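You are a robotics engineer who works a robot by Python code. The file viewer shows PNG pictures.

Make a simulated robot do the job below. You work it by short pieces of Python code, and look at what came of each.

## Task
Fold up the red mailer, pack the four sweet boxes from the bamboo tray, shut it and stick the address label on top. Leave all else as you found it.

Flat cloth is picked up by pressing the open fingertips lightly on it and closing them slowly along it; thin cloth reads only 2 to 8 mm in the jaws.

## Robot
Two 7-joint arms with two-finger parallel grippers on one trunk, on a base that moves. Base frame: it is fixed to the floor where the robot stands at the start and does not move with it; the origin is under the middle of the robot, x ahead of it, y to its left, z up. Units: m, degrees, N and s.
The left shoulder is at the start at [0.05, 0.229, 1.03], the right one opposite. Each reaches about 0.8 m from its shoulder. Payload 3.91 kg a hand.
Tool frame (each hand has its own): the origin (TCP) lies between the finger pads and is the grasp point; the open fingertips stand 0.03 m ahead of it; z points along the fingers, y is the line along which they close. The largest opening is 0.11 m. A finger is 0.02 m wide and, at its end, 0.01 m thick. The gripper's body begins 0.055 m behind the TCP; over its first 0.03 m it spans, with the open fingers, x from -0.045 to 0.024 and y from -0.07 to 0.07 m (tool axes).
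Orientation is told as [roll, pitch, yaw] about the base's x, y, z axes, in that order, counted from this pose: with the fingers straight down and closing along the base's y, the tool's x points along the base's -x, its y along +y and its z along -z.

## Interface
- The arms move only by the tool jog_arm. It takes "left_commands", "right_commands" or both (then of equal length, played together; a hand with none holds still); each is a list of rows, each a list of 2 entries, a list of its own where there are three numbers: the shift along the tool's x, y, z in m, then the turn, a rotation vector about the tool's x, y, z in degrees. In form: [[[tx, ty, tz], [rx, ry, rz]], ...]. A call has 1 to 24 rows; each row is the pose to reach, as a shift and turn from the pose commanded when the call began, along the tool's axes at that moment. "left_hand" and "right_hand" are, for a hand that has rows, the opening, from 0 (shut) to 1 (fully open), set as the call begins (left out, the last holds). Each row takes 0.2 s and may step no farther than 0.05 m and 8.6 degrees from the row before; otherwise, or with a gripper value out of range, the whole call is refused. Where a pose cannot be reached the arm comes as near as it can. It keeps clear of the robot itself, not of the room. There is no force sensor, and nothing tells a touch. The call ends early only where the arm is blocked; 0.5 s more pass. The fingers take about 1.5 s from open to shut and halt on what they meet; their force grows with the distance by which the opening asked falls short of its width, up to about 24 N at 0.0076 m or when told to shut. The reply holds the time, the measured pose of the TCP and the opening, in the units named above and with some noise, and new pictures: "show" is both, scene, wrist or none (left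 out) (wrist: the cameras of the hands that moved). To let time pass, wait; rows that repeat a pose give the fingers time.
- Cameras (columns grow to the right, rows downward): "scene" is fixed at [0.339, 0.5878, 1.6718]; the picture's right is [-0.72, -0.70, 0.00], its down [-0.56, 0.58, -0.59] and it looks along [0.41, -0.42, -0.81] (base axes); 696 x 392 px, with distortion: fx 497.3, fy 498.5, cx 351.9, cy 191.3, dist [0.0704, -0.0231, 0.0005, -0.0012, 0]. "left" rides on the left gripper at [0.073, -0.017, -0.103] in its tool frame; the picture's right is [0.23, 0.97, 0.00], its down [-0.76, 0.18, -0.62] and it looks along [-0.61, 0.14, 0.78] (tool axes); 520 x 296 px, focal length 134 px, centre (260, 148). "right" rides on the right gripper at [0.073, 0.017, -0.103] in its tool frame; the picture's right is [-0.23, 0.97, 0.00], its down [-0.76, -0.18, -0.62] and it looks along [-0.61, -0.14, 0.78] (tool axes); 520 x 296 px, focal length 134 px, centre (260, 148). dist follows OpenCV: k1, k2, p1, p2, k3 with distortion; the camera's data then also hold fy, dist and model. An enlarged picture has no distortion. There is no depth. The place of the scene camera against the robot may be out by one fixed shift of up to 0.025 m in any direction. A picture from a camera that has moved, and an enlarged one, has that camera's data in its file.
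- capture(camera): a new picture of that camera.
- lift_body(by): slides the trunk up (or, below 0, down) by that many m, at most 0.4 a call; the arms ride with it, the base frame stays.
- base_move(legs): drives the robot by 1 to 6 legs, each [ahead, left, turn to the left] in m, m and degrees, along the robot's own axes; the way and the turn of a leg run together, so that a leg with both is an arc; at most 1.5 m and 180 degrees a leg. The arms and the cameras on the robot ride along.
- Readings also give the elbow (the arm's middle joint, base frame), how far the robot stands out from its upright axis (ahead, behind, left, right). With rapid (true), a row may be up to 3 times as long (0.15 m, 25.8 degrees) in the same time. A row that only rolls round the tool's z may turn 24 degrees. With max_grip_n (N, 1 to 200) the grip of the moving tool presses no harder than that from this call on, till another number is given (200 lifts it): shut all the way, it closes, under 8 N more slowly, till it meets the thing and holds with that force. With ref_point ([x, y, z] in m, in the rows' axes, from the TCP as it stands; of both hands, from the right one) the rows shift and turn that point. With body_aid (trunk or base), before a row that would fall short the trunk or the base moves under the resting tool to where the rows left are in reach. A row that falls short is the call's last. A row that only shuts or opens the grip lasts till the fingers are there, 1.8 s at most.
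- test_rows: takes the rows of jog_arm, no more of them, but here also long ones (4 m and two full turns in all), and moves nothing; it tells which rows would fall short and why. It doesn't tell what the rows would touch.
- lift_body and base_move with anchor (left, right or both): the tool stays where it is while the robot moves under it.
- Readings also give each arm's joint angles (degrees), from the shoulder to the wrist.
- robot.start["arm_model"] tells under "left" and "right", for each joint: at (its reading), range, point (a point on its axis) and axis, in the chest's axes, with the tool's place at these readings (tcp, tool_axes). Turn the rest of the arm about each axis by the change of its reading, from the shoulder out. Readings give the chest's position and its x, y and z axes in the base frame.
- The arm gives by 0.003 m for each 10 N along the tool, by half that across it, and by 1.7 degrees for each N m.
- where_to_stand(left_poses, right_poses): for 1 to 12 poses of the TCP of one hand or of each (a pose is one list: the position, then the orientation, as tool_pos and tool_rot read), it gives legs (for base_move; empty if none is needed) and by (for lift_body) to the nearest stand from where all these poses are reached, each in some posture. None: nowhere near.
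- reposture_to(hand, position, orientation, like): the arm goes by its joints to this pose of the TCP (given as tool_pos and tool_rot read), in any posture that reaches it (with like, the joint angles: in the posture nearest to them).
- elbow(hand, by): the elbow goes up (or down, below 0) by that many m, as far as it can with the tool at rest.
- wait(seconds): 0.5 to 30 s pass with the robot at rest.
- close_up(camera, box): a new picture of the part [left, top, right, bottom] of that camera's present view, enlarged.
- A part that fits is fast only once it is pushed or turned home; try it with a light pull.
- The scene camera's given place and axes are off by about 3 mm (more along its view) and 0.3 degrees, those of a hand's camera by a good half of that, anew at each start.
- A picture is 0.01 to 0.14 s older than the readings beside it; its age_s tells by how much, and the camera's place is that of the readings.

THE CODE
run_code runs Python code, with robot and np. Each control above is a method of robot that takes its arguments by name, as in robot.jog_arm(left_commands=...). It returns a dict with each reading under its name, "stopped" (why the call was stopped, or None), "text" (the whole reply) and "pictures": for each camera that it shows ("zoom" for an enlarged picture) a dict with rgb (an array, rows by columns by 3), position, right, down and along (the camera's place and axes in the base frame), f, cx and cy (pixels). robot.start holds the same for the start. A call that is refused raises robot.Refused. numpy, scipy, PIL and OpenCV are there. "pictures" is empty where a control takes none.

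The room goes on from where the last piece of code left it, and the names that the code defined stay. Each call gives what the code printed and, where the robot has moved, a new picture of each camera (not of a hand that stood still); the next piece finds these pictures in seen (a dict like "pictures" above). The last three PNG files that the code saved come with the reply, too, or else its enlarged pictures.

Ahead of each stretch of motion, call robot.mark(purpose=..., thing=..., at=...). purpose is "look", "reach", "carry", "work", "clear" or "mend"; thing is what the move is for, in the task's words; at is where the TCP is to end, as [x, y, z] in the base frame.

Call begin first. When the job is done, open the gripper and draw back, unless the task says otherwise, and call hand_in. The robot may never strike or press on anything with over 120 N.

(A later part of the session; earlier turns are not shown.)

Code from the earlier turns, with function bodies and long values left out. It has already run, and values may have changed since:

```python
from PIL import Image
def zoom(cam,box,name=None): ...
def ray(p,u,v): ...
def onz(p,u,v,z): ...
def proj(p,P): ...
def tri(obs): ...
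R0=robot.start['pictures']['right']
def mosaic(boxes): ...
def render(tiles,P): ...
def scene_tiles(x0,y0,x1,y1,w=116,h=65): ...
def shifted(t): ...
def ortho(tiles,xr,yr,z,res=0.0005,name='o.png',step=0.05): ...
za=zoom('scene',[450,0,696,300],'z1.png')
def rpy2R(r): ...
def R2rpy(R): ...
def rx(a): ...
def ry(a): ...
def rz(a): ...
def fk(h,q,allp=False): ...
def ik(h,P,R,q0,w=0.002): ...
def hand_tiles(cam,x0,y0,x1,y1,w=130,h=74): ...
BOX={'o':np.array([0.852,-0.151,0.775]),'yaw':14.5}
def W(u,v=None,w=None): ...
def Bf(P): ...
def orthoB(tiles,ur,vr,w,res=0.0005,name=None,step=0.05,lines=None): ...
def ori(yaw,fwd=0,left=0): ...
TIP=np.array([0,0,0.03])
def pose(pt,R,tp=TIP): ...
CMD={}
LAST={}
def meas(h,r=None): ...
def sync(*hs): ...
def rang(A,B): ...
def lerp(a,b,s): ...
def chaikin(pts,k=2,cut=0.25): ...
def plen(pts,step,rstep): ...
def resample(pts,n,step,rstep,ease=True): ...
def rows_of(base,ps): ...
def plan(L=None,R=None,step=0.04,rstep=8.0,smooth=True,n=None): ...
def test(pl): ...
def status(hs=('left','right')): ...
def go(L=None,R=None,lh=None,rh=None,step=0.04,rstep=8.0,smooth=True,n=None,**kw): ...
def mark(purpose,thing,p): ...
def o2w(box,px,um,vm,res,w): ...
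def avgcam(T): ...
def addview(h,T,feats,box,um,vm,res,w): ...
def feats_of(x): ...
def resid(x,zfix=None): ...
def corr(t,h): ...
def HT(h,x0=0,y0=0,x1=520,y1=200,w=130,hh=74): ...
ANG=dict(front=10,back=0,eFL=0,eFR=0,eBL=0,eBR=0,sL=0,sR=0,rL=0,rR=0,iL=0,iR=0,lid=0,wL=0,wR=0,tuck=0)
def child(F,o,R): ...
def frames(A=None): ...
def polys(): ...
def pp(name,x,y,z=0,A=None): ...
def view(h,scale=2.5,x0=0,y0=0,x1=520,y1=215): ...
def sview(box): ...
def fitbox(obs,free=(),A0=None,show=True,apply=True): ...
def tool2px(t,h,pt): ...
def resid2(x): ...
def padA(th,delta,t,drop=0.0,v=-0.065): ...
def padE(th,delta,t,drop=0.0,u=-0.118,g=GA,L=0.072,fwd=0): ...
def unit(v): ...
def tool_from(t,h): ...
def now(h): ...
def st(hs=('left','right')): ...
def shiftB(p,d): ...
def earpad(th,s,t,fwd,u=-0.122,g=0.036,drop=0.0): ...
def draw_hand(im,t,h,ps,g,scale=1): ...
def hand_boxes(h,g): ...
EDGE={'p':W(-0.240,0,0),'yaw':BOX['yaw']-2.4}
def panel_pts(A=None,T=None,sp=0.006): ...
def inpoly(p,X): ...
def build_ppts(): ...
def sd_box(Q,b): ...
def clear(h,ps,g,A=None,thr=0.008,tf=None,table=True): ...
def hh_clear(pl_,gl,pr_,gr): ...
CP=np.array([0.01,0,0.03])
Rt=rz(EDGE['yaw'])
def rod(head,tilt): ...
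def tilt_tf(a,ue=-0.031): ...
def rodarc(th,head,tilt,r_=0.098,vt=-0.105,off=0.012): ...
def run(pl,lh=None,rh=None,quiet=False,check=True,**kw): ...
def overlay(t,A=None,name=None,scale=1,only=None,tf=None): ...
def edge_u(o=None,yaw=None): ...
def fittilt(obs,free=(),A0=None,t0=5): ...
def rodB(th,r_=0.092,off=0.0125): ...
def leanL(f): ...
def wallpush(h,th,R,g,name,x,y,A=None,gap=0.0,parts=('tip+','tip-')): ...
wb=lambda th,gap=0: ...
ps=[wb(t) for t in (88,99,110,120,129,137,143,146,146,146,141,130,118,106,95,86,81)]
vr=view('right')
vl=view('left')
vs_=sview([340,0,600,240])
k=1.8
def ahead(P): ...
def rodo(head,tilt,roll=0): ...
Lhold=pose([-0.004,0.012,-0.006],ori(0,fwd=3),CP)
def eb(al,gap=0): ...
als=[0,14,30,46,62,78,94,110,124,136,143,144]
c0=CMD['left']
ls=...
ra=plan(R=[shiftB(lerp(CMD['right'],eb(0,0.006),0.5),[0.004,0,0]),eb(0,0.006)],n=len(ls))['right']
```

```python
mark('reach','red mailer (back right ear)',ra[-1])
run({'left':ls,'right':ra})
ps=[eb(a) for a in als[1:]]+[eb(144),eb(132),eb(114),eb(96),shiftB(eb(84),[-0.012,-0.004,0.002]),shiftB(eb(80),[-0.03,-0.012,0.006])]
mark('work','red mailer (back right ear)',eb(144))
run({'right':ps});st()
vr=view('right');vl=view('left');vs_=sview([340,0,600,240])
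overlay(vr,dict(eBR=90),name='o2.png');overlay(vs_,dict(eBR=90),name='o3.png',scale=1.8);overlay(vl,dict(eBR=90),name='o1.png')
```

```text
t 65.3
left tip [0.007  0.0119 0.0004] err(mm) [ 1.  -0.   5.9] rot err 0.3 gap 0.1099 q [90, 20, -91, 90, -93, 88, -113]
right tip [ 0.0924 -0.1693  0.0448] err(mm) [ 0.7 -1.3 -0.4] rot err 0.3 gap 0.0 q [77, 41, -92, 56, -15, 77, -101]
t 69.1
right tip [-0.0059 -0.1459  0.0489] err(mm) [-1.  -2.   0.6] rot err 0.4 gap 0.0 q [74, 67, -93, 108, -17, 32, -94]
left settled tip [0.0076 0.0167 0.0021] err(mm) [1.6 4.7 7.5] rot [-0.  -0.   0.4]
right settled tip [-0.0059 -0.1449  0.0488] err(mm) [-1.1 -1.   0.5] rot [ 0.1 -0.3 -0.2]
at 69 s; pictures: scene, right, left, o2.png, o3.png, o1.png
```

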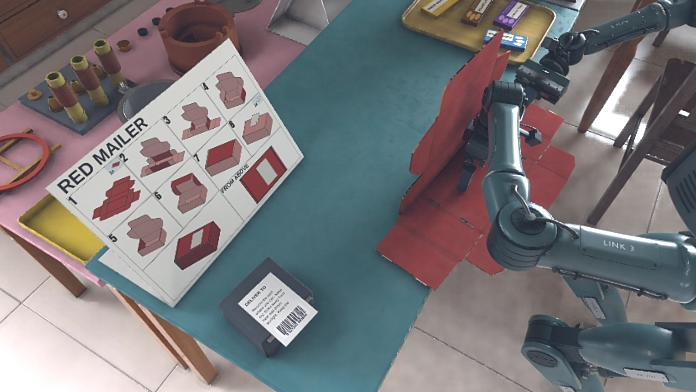

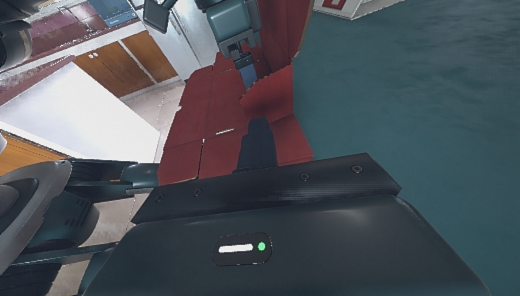

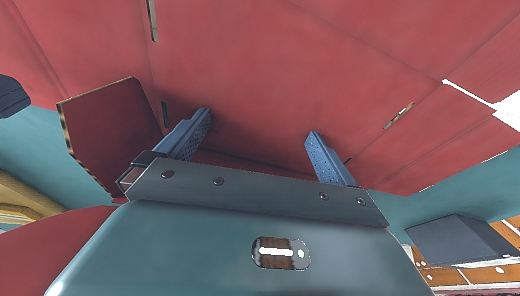

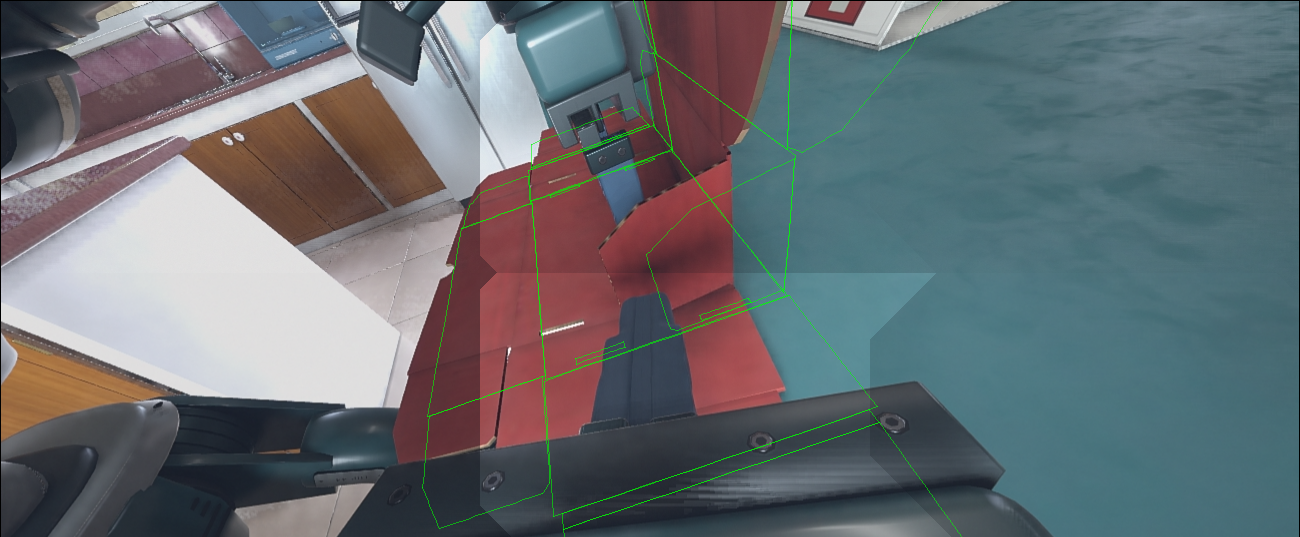

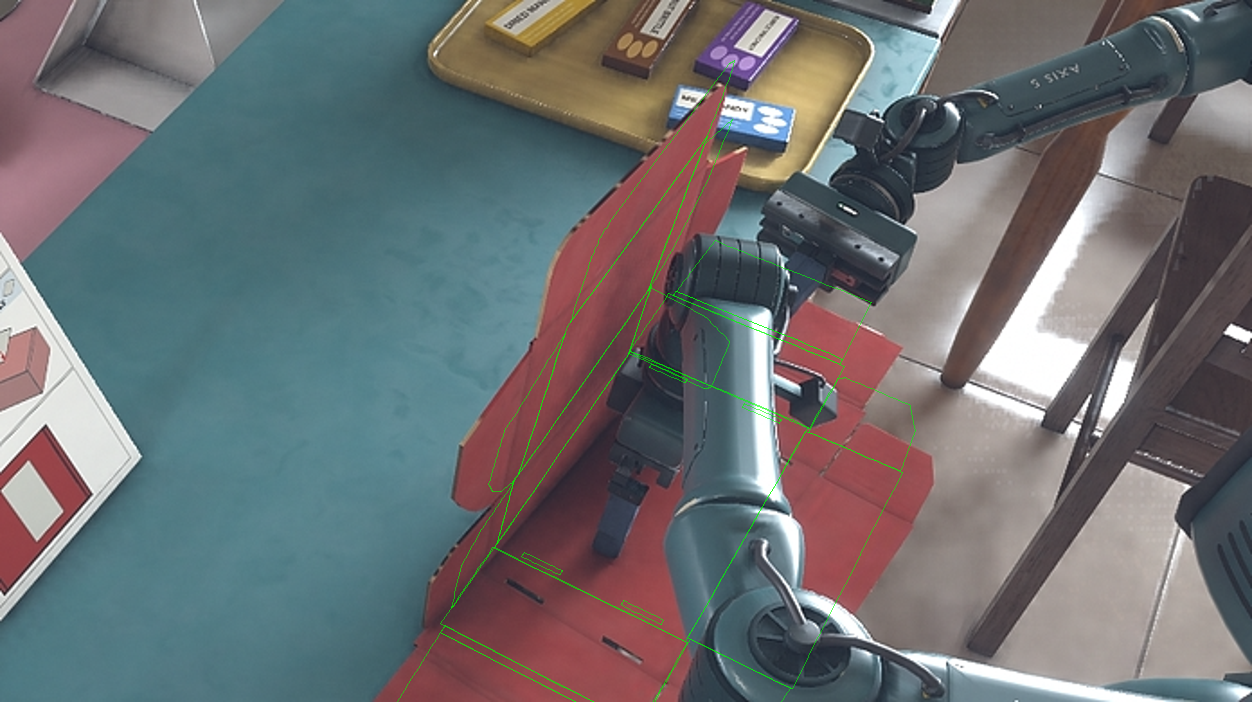

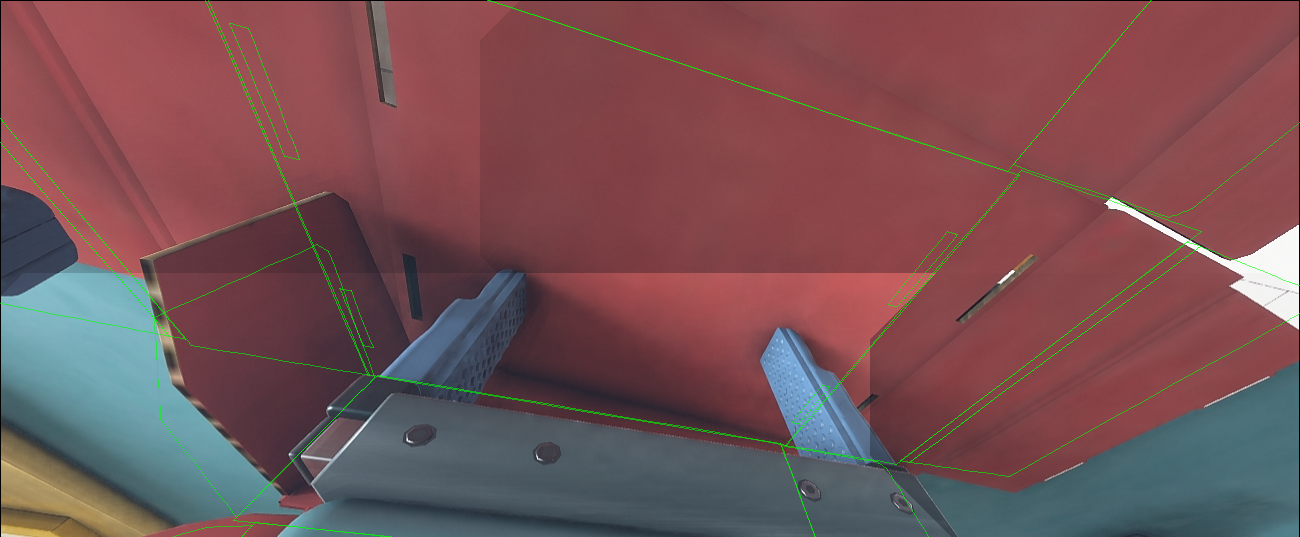

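```python
k=1.8
s_=fitbox([(vr,(563,328),'base',(-0.0403,-0.1138)),(vr,(563,179),'base',(-0.0403,0.1138)),(vl,(412,286),'base',(0.0403,-0.1138)),(vl,(995,288),'base',(-0.0403,0.1138)),(vs_,(524/k,590/k),'base',(0.0403,0.1138)),(vs_,(622/k,650/k),'base',(-0.0403,0.1138)),(vs_,(531/k,342/k),'lid',(0.153,0.1093,0)),(vs_,(460/k,447/k),'wL',(0.0705,-0.121,0)),(vs_,(745/k,148/k),'wR',(0.0705,0.121,0)),(vr,(730,148),'back',(0.0782,-0.116,0)),(vr,(599,248),'eBR',(0.072,0.06,0)),(vl,(146,260),'eBR',(0.072,0.06,0)),(vl,(330,194),'eBR',(0.072,0.006,0))],free=('back','lid','eBR'),A0=dict(eBR=78))
print(edge_u(),BOX)
overlay(vr,name='o2.png');overlay(vl,name='o1.png')
z=zoom('left',[110,60,197,145],'z1.png')
st()
```

```text
shift(mm, box axes) [-12.   32.3   0. ] dyaw -5.67 {'back': np.float64(89.7), 'lid': np.float64(1.4), 'eBR': np.float64(75.5)} res [3.5 2.8 1.5 1.7 1.4 2.2 1.3 2.2 1.7 1.6 0.6 0.6 0.3]
-0.021936641114538993 {'o': array([ 0.6061, -0.0926,  0.7816]), 'yaw': np.float64(5.77747468098944)}
left settled tip [ 0.021  -0.0136  0.0021] err(mm) [1.1 4.8 7.5] rot [-0.  -0.   0.4]
right settled tip [ 0.0235 -0.1757  0.0488] err(mm) [-1.  -1.1  0.5] rot [ 0.1 -0.3 -0.2]
at 69 s; pictures: o2.png, o1.png, z1.png
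```

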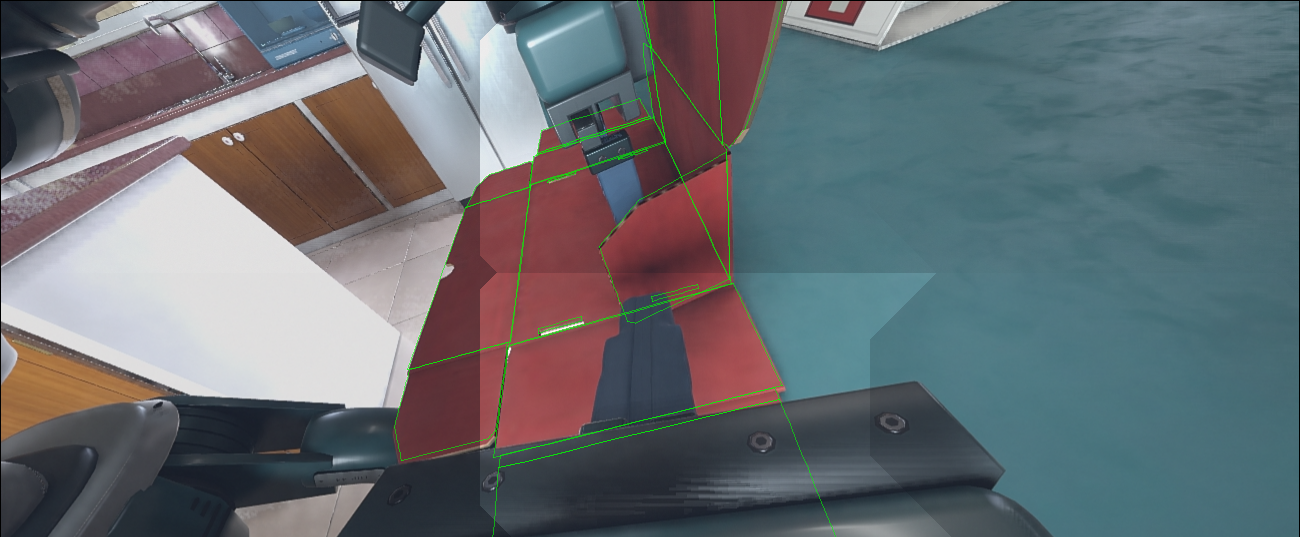

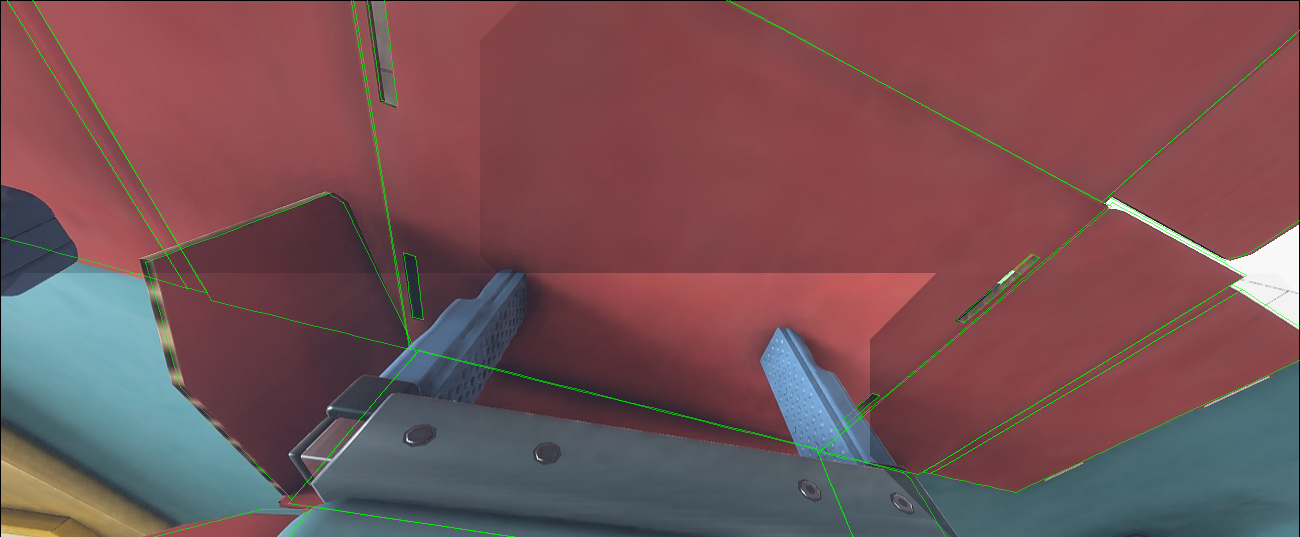

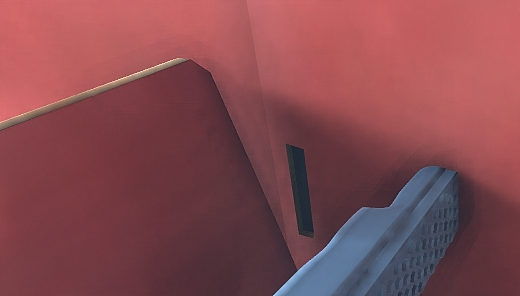

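```python
ANG.update(back=90,lid=1.5,eBR=75.5)
BOX_A=dict(o=BOX['o'].copy(),yaw=BOX['yaw'])
def rel(p): return (Bf(p[0]),rz(-BOX['yaw'])@p[1])
def unrel(q): return (W(q[0]),rz(BOX['yaw'])@q[1])
q=rel(shiftB(CMD['left'],[0.001,0.004,0.001]))
lat=((BOX['o']-EDGE['p'])@Rt)[1]
BOX.update(dict(o=EDGE['p']+Rt@np.array([0.042,lat-0.025,0]),yaw=13.0))
Ldrag=unrel(q)
def fw(th,gap=0,v=-0.062):
    R_=rod(np.interp(th,[0,60,137],[-38,-42,-45]),np.interp(th,[0,45,90,137],[91,86,76,56]))
    return wallpush('right',th,R_,0,'front',0.066,-v,gap=gap)
Lhold=pose([-0.005,0.0,-0.009],ori(0,fwd=2),CP)
ths=[0,10,25,40,55,70,85,100,115,128,138]
for t_ in ths: print(t_,Bf(fw(t_)[0]+fw(t_)[1]@TIP),[c for c in clear('right',fw(t_),0,dict(front=t_),thr=0.003) if 'tip' not in c[1]],hh_clear(Lhold,0.11,fw(t_),0))
print(clear('left',shiftB(Lhold,[0,0,0.011]),0.11,dict(front=138),thr=0.012))
wp=[pose([-0.10,-0.175,0.052],rod(-24,80)),pose([-0.185,-0.125,0.04],rod(-32,86)),pose([-0.185,-0.10,-0.02],rod(-36,91)),fw(0,0.007)]
pl=plan(L=[Ldrag],R=wp)
for p in pl['right']: print(Bf(p[0]+p[1]@TIP),clear('right',p,0,thr=0.006))
test(pl)
print(robot.test_rows(right_commands=rows_of(CMD['right'],pl['right'][::2]+[fw(t_) for t_ in ths]),left_commands=rows_of(CMD['left'],[Lhold]*(len(pl['right'][::2])+len(ths))))['text'])
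```

```text
0 [-0.1428 -0.062  -0.0095] [('front', 'fing+', -0.7), ('front', 'fing-', -0.7), ('eFR', 'body', -4.2)] (0.1215, 'cam', 'tip+')
10 [-0.1439 -0.062   0.0009] [('front', 'fing+', 0.7), ('front', 'fing-', 2.4), ('eFR', 'body', -1.8)] (0.1123, 'cam', 'tip+')
25 [-0.1423 -0.062   0.0173] [('front', 'fing+', 2.1), ('eFR', 'body', 2.3)] (0.0971, 'cam', 'tip+')
40 [-0.1362 -0.062   0.0334] [] (0.081, 'cam', 'tip+')
55 [-0.1256 -0.062   0.0479] [] (0.0648, 'cam', 'tip+')
70 [-0.111  -0.062   0.0593] [] (0.0498, 'cam', 'tip-')
85 [-0.0932 -0.062   0.0663] [] (0.0407, 'cam', 'tip-')
100 [-0.0738 -0.062   0.068 ] [] (0.0387, 'cam', 'fing-')
115 [-0.0568 -0.062   0.065 ] [] (0.0251, 'body', 'tip+')
128 [-0.0434 -0.062   0.0591] [] (0.014, 'body', 'tip+')
138 [-0.0339 -0.062   0.0525] [] (0.0086, 'carr-', 'tip+')
[('base', 'tip+', -0.4), ('base', 'tip-', -0.4), ('front', 'fing+', 9.9), ('front', 'fing-', 9.9), ('table', 'tip+', 2.0), ('table', 'tip-', 2.0)]
[-0.0382 -0.1572  0.0492] []
[-0.0717 -0.1654  0.0504] []
[-0.106  -0.1648  0.0498] []
[-0.1382 -0.1524  0.0466] []
[-0.167  -0.1341  0.0393] []
[-0.185  -0.1155  0.0174] []
[-0.1797 -0.0983 -0.0121] []
[-0.1551 -0.0731 -0.0175] []
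[-0.1428 -0.062  -0.0165] [('eFR', 'body', -4.1)]
9 rows: every row is in reach
right hand would fall short: row 11, 12 (row 11: joint 4 at its end (1 is at the shoulder); short by 0.019 m and 4.0 degrees; another posture of the arm reaches the last pose; with body_aid the robot looks for a place from which the rows are in reach)
at 69 s; pictures: scene
```

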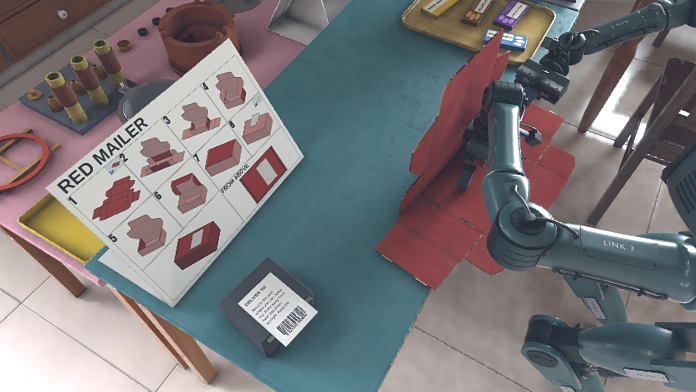

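```python
before={h:now(h) for h in CMD}
robot.mark(purpose='reach',thing='red mailer (front wall)',at=[float(x) for x in fw(0)[0]])
r=robot.lift_body(by=0.1,anchor='both');LAST['r']=r;print(r['text']);st()
def fw(th,gap=0,v=-0.078):
    R_=rod(np.interp(th,[0,60,137],[-44,-40,-40]),np.interp(th,[0,45,90,137],[91,86,76,56]))
    return wallpush('right',th,R_,0,'front',0.066,-v,gap=gap)
Lhold=pose([0.002,-0.008,-0.009],ori(0,fwd=2),CP)
for t_ in ths: print(t_,[c for c in clear('right',fw(t_),0,dict(front=t_),thr=0.004) if 'tip' not in c[1]],hh_clear(Lhold,0.11,fw(t_),0))
wp=[pose([-0.10,-0.18,0.052],rod(-24,80)),pose([-0.185,-0.135,0.04],rod(-34,86)),pose([-0.185,-0.115,-0.02],rod(-42,91)),fw(0,0.007)]
pl=plan(L=[Ldrag],R=wp)
for p in pl['right']: print(clear('right',p,0,thr=0.006),end='')
print(robot.test_rows(right_commands=rows_of(CMD['right'],pl['right'][::2]+[fw(t_) for t_ in ths]),left_commands=rows_of(CMD['left'],[Lhold]*(len(pl['right'][::2])+len(ths))))['text'])
```

```text
time_s: 71.2
left_tool_pos: [0.6288, -0.1058, 0.8134]
left_tool_rot: [0.1, -3.1, 11.8]
left_finger_gap: 0.1096
left_joint angles: [80.5, 18.3, -96.3, 85.7, -101.2, 79.1, -113.5]
left_elbow: [0.4326, 0.1218, 1.0562]
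right_tool_pos: [0.6466, -0.294, 0.8379]
right_tool_rot: [1.0, 74.7, -88.7]
right_finger_gap: 0.0
right_joint angles: [59.6, 60.5, -91.5, 97.4, -9.6, 33.5, -112.7]
right_elbow: [0.4822, -0.6899, 1.0227]
trunk travel left (down, up): [-0.329, 0.174]
robot x, y, heading: [0.1729, -0.2627, 14.4]
stands out: [0.524, 0.295, 0.37, 0.551]
chest position: [0.1716, -0.2646, 1.1082]
chest axes: [[0.9685, 0.2489, 0.0014], [-0.2489, 0.9685, -0.0005], [-0.0015, 0.0001, 1.0]]
left settled tip [-0.0013  0.0082  0.0021] err(mm) [1.8 4.3 7.6] rot [-0.   0.1  0.3]
right settled tip [-0.0201 -0.1523  0.0465] err(mm) [-2.  -0.6 -1.8] rot [ 0.1 -0.3 -0.2]
0 [('front', 'fing+', -0.7), ('front', 'fing-', -0.1), ('eFR', 'fing+', 2.5)] (0.1265, 'cam', 'tip+')
10 [('front', 'fing+', 1.1), ('front', 'fing-', 2.9)] (0.1175, 'cam', 'tip+')
25 [('front', 'fing+', 3.1)] (0.1027, 'cam', 'tip+')
40 [] (0.087, 'cam', 'tip+')
55 [] (0.0711, 'cam', 'tip+')
70 [] (0.0561, 'cam', 'tip-')
85 [] (0.0452, 'cam', 'tip-')
100 [] (0.0438, 'cam', 'tip-')
115 [] (0.0323, 'body', 'tip+')
128 [] (0.0196, 'body', 'tip+')
138 [] (0.0158, 'carr-', 'tip+')
[][][][][][][][][]every row is in reach
at 71 s; pictures: scene
```

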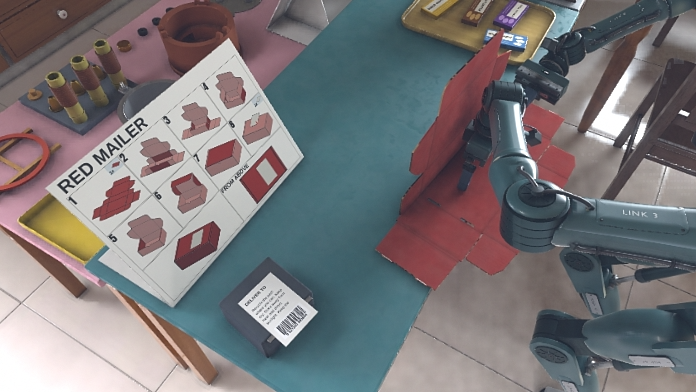

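```python
Image.fromarray(R0['rgb']).resize((1300,740),Image.BICUBIC).save('o1.png')
zc=sview([540,60,696,260]);Image.fromarray(zc['rgb']).resize((1392,780),Image.BICUBIC).save('o2.png')
Image.fromarray(za['rgb']).resize((1392,780),Image.BICUBIC).save('o3.png')
```

```text
at 71 s; pictures: o1.png, o2.png, o3.png
```

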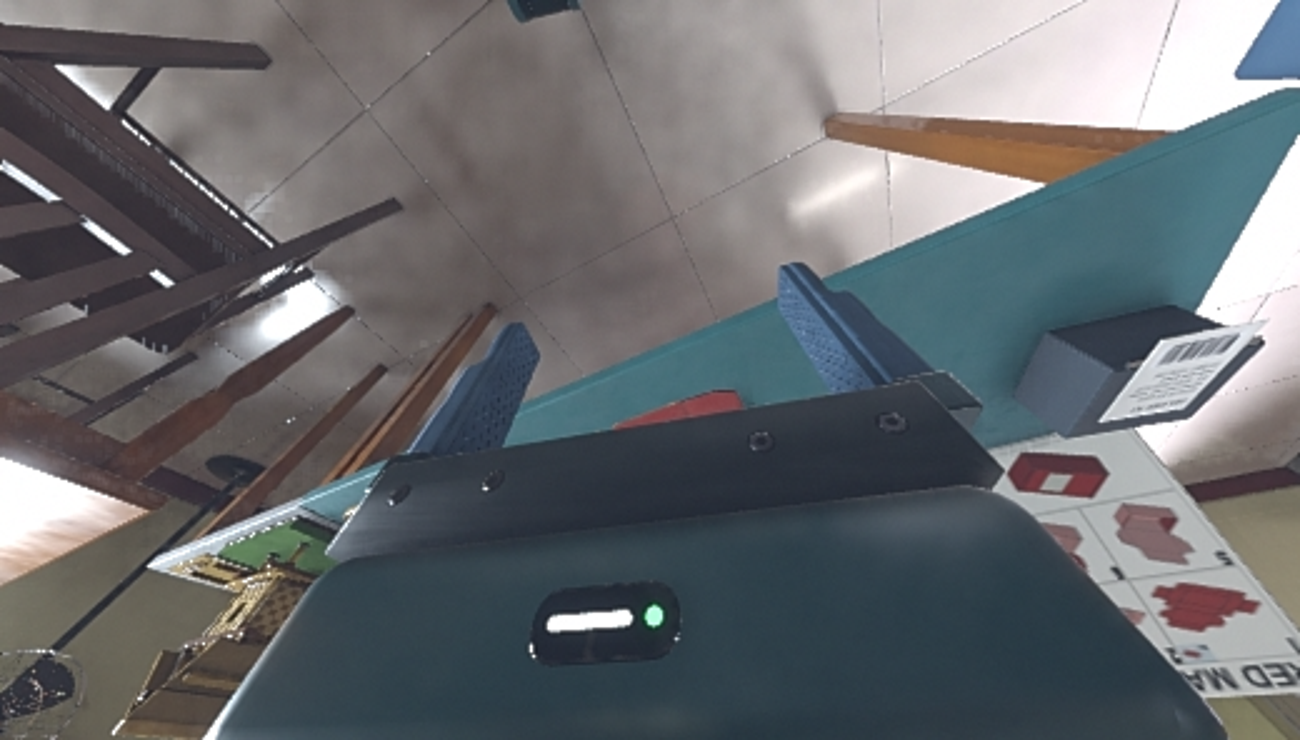

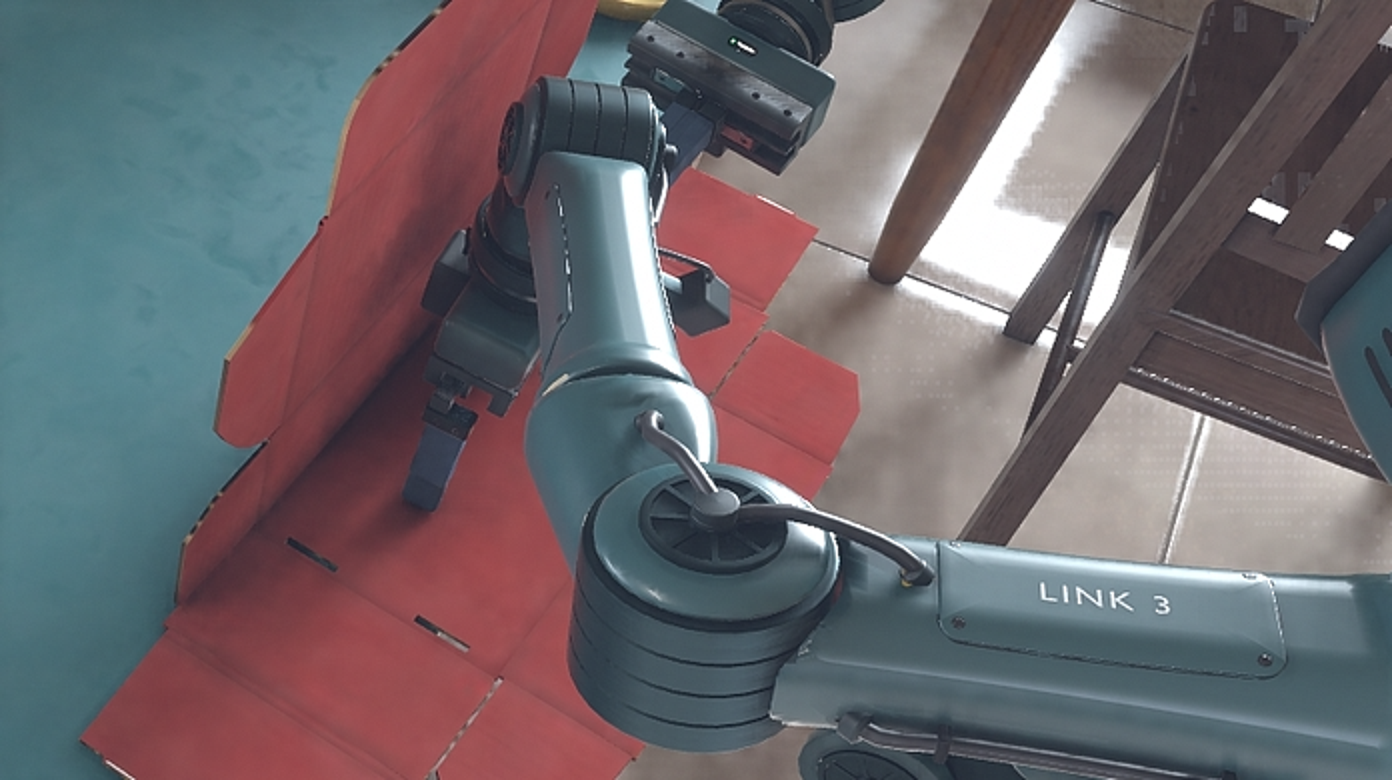

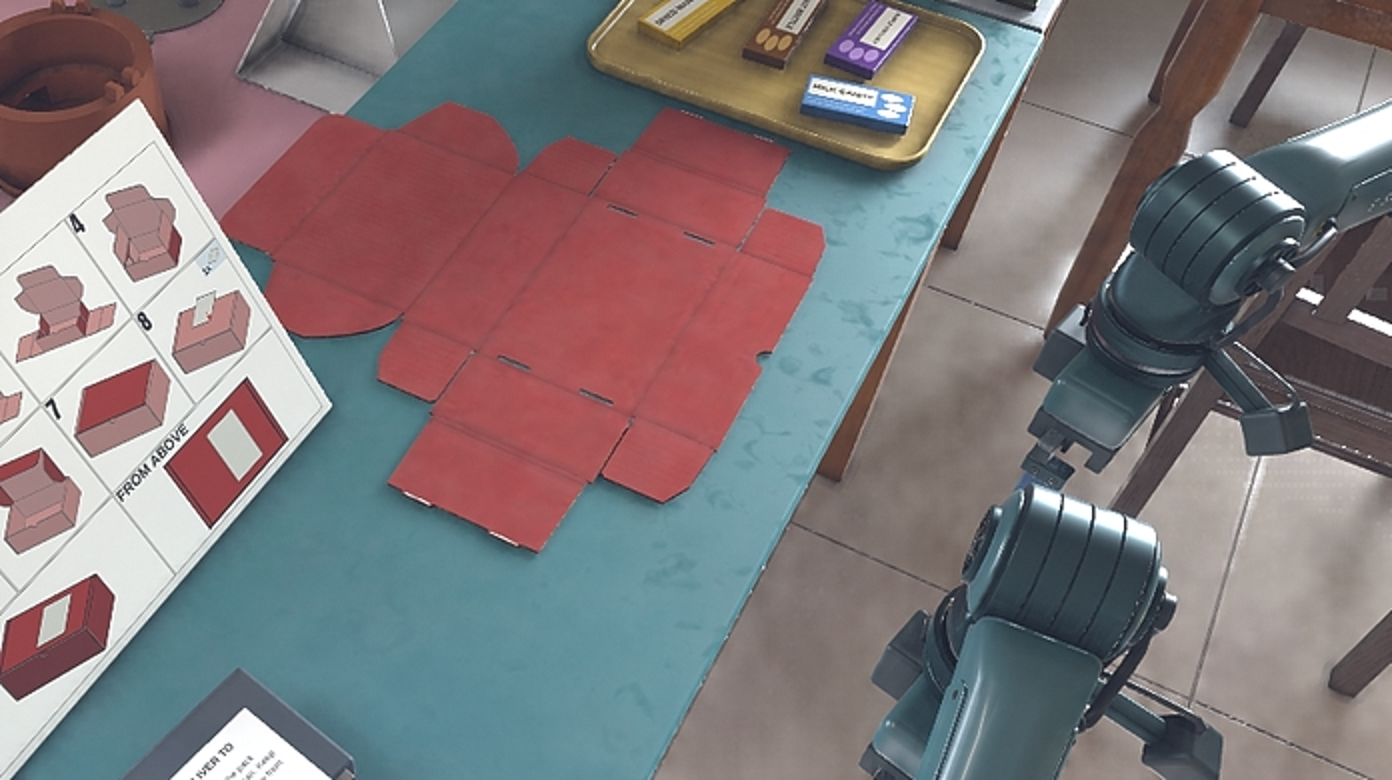

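```python
def plane(t,a,b,k=1):
    o,d1=ray(t,a[0]/k,a[1]/k);_,d2=ray(t,b[0]/k,b[1]/k);n=np.cross(d1,d2);return n/np.linalg.norm(n),o
n1,o1=plane(R0,(235,275),(0,370),2.5);n2,o2=plane(zc,(1150,295),(1365,0),2)
for z_ in (0.5,0.7,0.9,1.0):
    print(z_,np.linalg.solve(np.array([n1,n2,[0,0,1]]),[n1@o1,n2@o2,z_]))
print(np.degrees(np.arccos(abs(n1@n2))))
Image.fromarray(robot.capture(camera='scene')['pictures']['scene']['rgb'][0:260,520:696]).resize((704,1040),Image.BICUBIC).save('o1.png')
for px in [(0,370)]:
    o,d=ray(R0,px[0]/2.5,px[1]/2.5);print([ (o+d*(y_-o[1])/d[1]).round(3) for y_ in (-0.75,-0.8,-0.85)])
```

```text
0.5 [ 0.4113 -0.8638  0.5   ]
0.7 [ 0.4084 -0.8515  0.7   ]
0.9 [ 0.4055 -0.8392  0.9   ]
1.0 [ 0.4041 -0.8331  1.    ]
2.042412019318587
[array([ 0.399, -0.75 ,  0.832]), array([ 0.403, -0.8  ,  0.812]), array([ 0.407, -0.85 ,  0.793])]
at 71 s; pictures: o1.png
```

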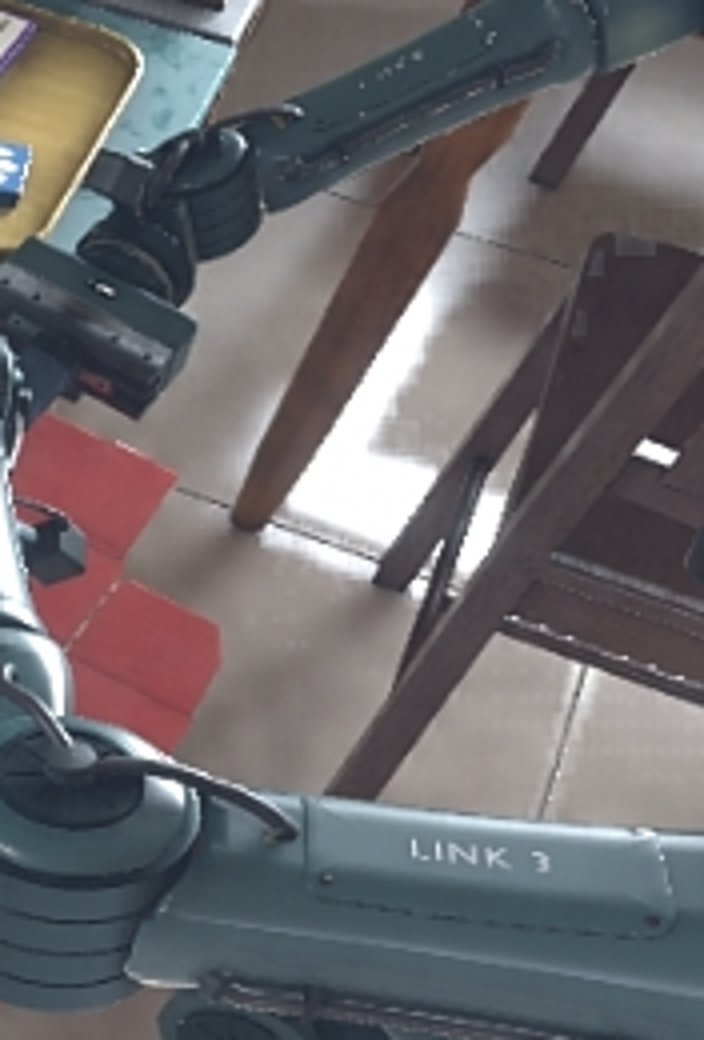

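```python
r=robot.base_move(legs=[[0,0.07,0]],anchor='both');LAST['r']=r;print(r['text']);st()
BOX.update(BOX_A)
vl=view('left');overlay(vl,name='o1.png')
```

```text
time_s: 73.2
left_tool_pos: [0.6274, -0.1058, 0.8137]
left_tool_rot: [0.1, -3.1, 11.8]
left_finger_gap: 0.1097
left_joint angles: [80.0, 6.2, -95.8, 75.8, -100.9, 80.0, -111.6]
left_elbow: [0.4376, 0.1262, 1.0526]
right_tool_pos: [0.647, -0.2957, 0.8389]
right_tool_rot: [1.0, 74.5, -88.7]
right_finger_gap: 0.0
right_joint angles: [57.7, 66.6, -89.0, 92.0, -9.1, 45.0, -114.4]
right_elbow: [0.4462, -0.6443, 1.0343]
trunk travel left (down, up): [-0.328, 0.175]
robot x, y, heading: [0.1512, -0.1983, 14.4]
stands out: [0.523, 0.295, 0.304, 0.564]
chest position: [0.1536, -0.1983, 1.1079]
chest axes: [[0.9682, 0.2503, 0.0012], [-0.2503, 0.9682, -0.0005], [-0.0013, 0.0002, 1.0]]
left settled tip [-0.0015  0.0069  0.0012] err(mm) [1.6 3.  6.7] rot [-0.   0.   0.3]
right settled tip [-0.02   -0.1539  0.0492] err(mm) [-1.9 -2.3  0.8] rot [ 0.1 -0.2 -0.2]
at 73 s; pictures: scene, o1.png
```

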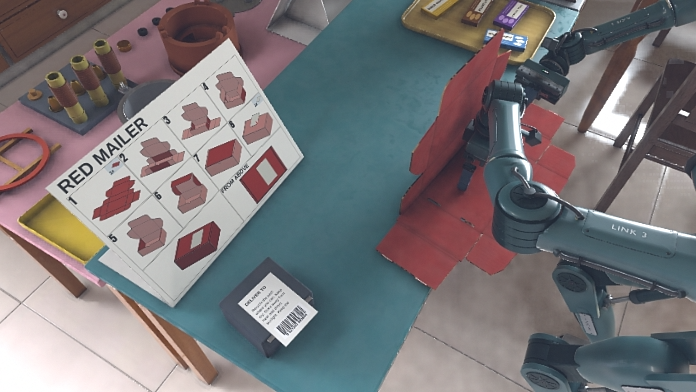

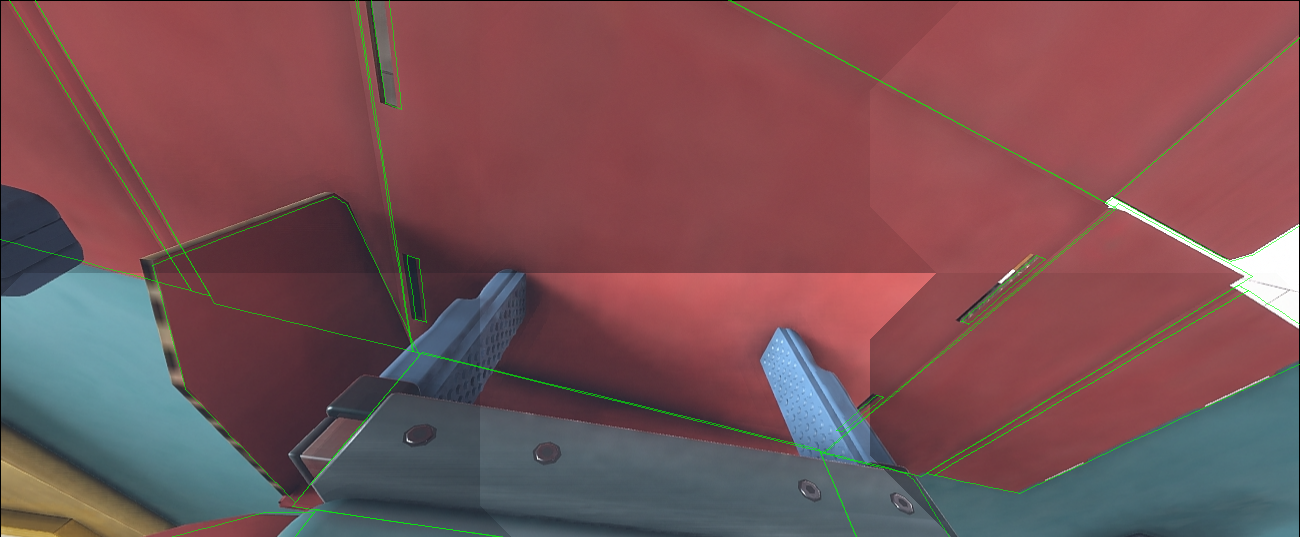

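```python
CMD['right']=lerp(now('right'),meas('right'),0.5)
q=rel(shiftB(CMD['left'],[0.001,0.002,0.0]))
lat=((BOX['o']-EDGE['p'])@Rt)[1]
BOX.update(dict(o=EDGE['p']+Rt@np.array([0.043,lat-0.008,0]),yaw=13.3))
Ldrag=unrel(q)
wp=[pose([-0.10,-0.185,0.052],rod(-24,80)),pose([-0.187,-0.135,0.04],rod(-34,86)),pose([-0.19,-0.115,-0.022],rod(-42,91)),fw(0,0.009)]
pr=plan(R=wp,n=11)['right']; pl_=plan(L=[Ldrag],n=5)['left'];pl_+=[pl_[-1]]*6
mark('reach','red mailer (front wall)',pr[-1])
run({'left':pl_,'right':pr});st();print(LAST['r']['right_elbow'])
vr=view('right');vl=view('left')
overlay(vr,name='o2.png');overlay(vl,name='o1.png')
```

```text
t 77.1
left tip [ 0.0244 -0.0133  0.0016] err(mm) [3.4 3.1 7.1] rot err 0.4 gap 0.1098 q [80, 3, -95, 68, -100, 80, -109]
right tip [-0.142  -0.0775 -0.0213] err(mm) [ 0.9  0.4 -2.8] rot err 0.2 gap 0.0 q [-24, 38, -29, 111, -2, 22, -161]
left settled tip [ 0.0235 -0.0124  0.0016] err(mm) [2.6 4.  7.1] rot [-0.   0.   0.4]
right settled tip [-0.1431 -0.075  -0.0231] err(mm) [-0.2  2.9 -4.6] rot [-0.1 -0.   0.3]
[0.2214, -0.6072, 0.8733]
at 77 s; pictures: scene, right, left, o2.png, o1.png
```

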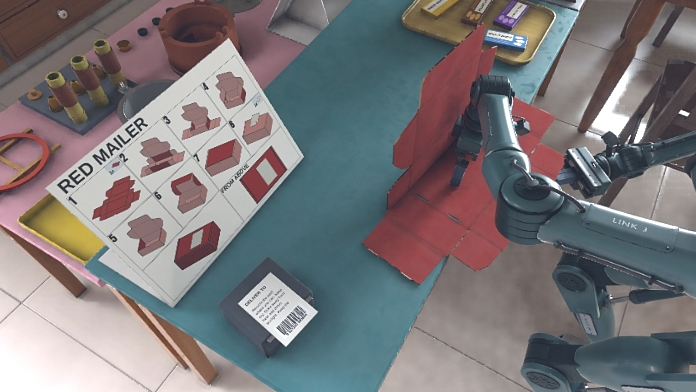

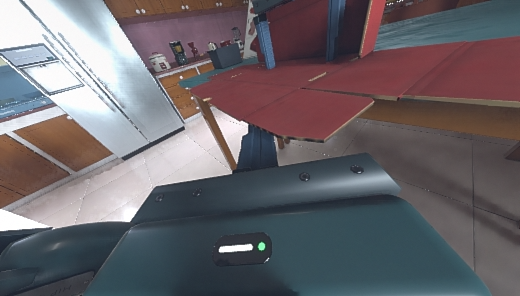

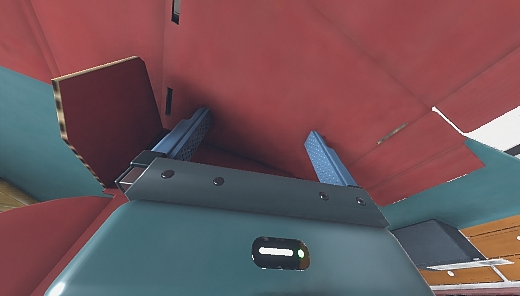

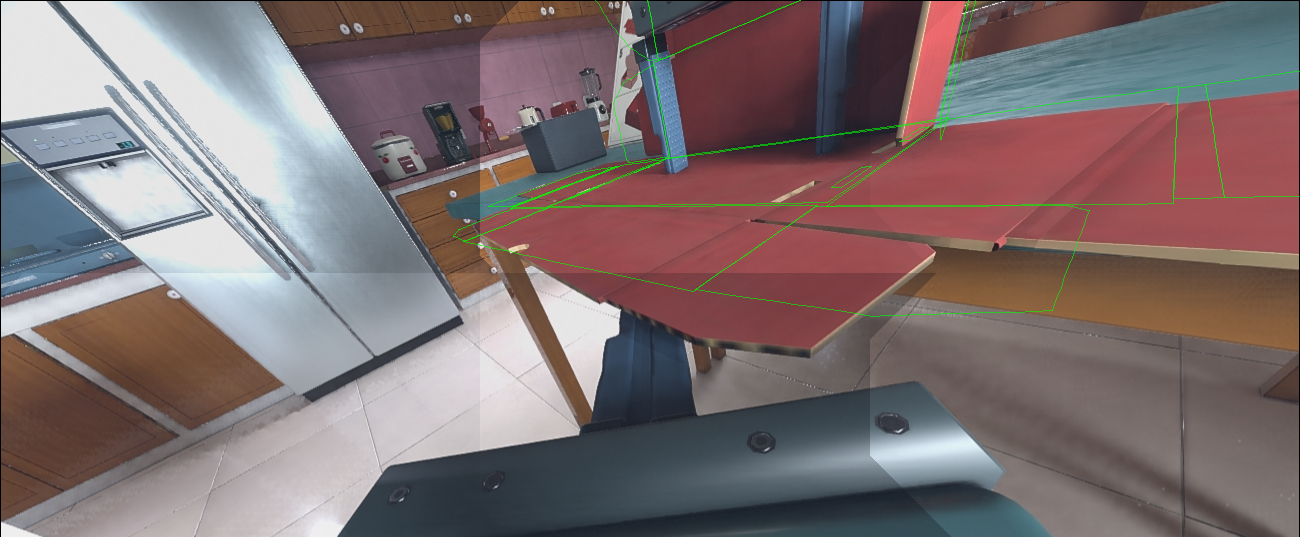

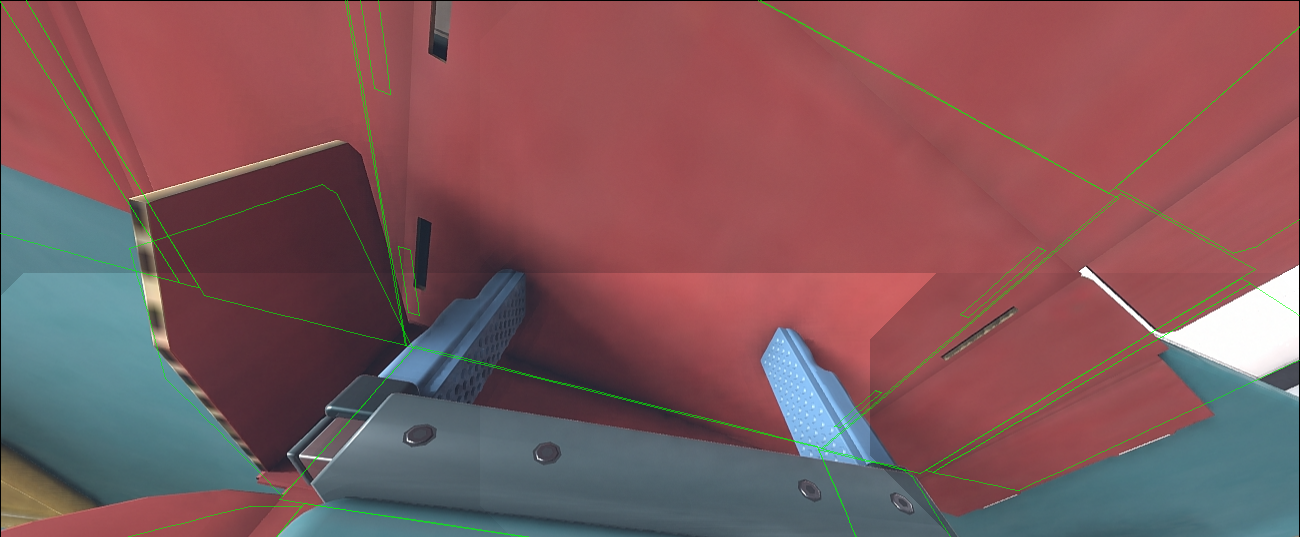

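```python
s_=fitbox([(vr,(793,192),'base',(-0.0403,-0.1138)),(vl,(423,254),'base',(0.0403,-0.1138)),(vl,(979,333),'base',(-0.0403,0.1138)),(vl,(440,59),'base',(-0.0246,-0.1138)),(vr,(810,348),'eFR',(0.072,-0.06)),(vr,(601,298),'front',(0.0782,0.116)),(vl,(136,200),'eBR',(0.072,0.06,0)),(vl,(340,142),'eBR',(0.072,0.006,0)),(vl,(258,478),'back',(0.0782,-0.116,0))],free=('back','eBR'))
print(edge_u(),BOX);st()
overlay(vr,name='o2.png');overlay(vl,name='o1.png')
z=zoom('left',[170,85,257,135],'z1.png')
z=zoom('right',[250,30,360,80],'z2.png')
```

```text
shift(mm, box axes) [ 1.7 10.1  0. ] dyaw -8.55 {'back': np.float64(87.0), 'eBR': np.float64(76.5)} res [3.  1.1 1.3 2.1 4.1 4.1 0.5 1.1 0.9]
-0.04482173473379366 {'o': array([ 0.6278, -0.0851,  0.7816]), 'yaw': np.float64(4.753027254314997)}
left settled tip [ 0.0249 -0.019   0.0016] err(mm) [2.  4.4 7.1] rot [-0.   0.   0.4]
right settled tip [-0.1306 -0.1057 -0.0231] err(mm) [-0.6  2.8 -4.6] rot [-0.1 -0.   0.3]
at 77 s; pictures: o1.png, z1.png, z2.png
```

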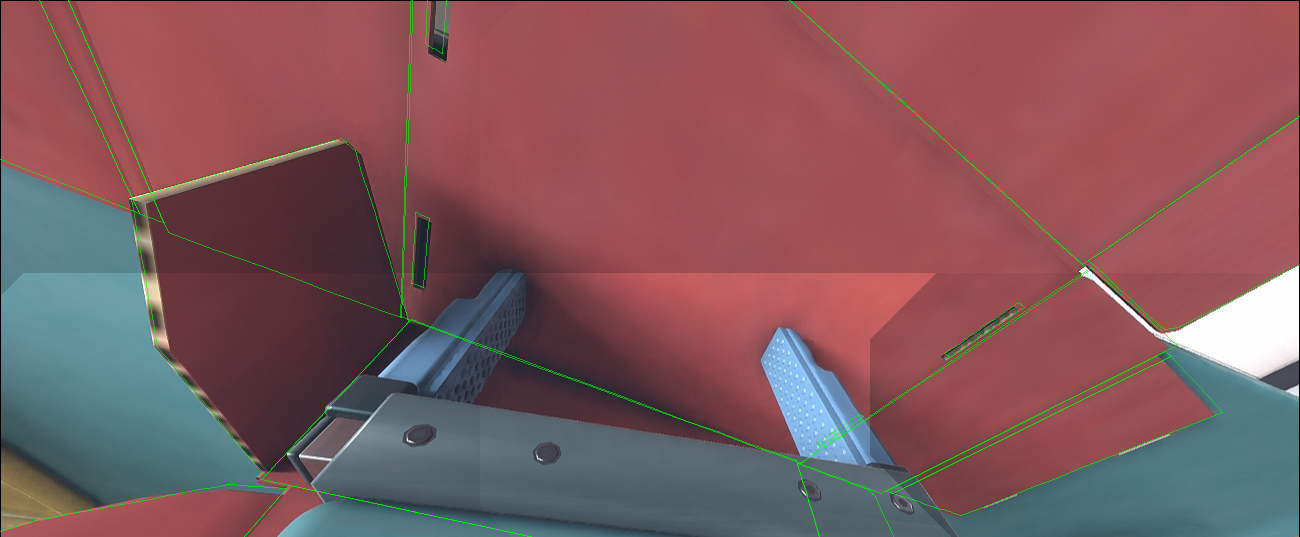

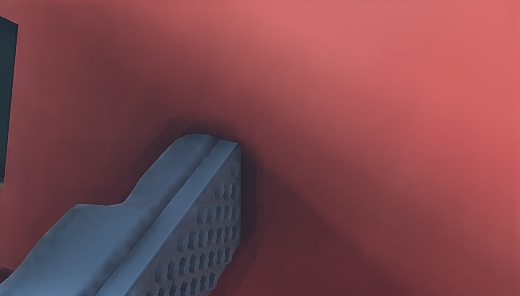

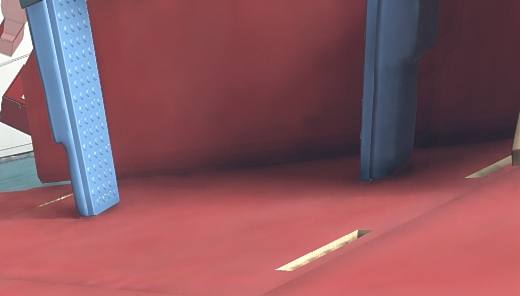

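```python
def fw(th,gap=0,v=-0.085):
    R_=rod(np.interp(th,[0,60,137],[-38,-35,-35]),np.interp(th,[0,45,90,137],[91,86,76,56]))
    return wallpush('right',th,R_,0,'front',0.066,-v,gap=gap)
Lhold=pose([0.003,-0.02,-0.0055],ori(0,fwd=2),CP)
for t_ in ths: print(t_,[c for c in clear('right',fw(t_),0,dict(front=t_),thr=0.003) if 'tip' not in c[1]],hh_clear(Lhold,0.11,fw(t_),0))
c0=CMD['left']
ls=[shiftB(c0,[0.001,0.003,0.011]),shiftB(lerp(c0,Lhold,0.45),[0,0.002,0.014]),shiftB(lerp(c0,Lhold,0.9),[0,0,0.014]),shiftB(Lhold,[0,0,0.011])]
CMD['right']=shiftB(CMD['right'],[0,0.001,-0.003])
mark('work','red mailer (hold floor panel)',Lhold)
run({'left':ls,'right':plan(R=[fw(0,0.006)],n=4)['right']});st()
```

```text
0 [('front', 'fing+', -0.6), ('front', 'fing-', -0.7), ('eFR', 'fing+', -0.5)] (0.128, 'cam', 'tip+')
10 [('front', 'fing+', 0.7), ('front', 'fing-', 2.4), ('eFR', 'fing+', 1.2)] (0.1189, 'cam', 'tip+')
25 [('front', 'fing+', 1.6)] (0.104, 'cam', 'tip+')
40 [] (0.0879, 'cam', 'tip+')
55 [] (0.0719, 'cam', 'tip+')
70 [] (0.0574, 'cam', 'tip-')
85 [] (0.0462, 'cam', 'tip-')
100 [] (0.0442, 'cam', 'tip-')
115 [] (0.0339, 'body', 'tip+')
128 [] (0.0223, 'body', 'tip+')
138 [] (0.0173, 'carr-', 'tip+')
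t 78.4
left tip [ 0.0148 -0.0165  0.0137] err(mm) [1.6 3.5 7.9] rot err 0.5 gap 0.1099 q [81, 5, -95, 72, -99, 81, -122]
right tip [-0.1426 -0.0852 -0.014 ] err(mm) [ 0.3 -0.3  1.6] rot err 0.2 gap 0.0 q [-29, 31, -27, 114, -10, 17, -159]
left settled tip [ 0.0145 -0.0166  0.0132] err(mm) [1.4 3.4 7.3] rot [ 0.  -0.2  0.3]
right settled tip [-0.1431 -0.0858 -0.0146] err(mm) [-0.3 -0.9  0.9] rot [-0.   0.1  0. ]
at 78 s; pictures: scene, right, left
```

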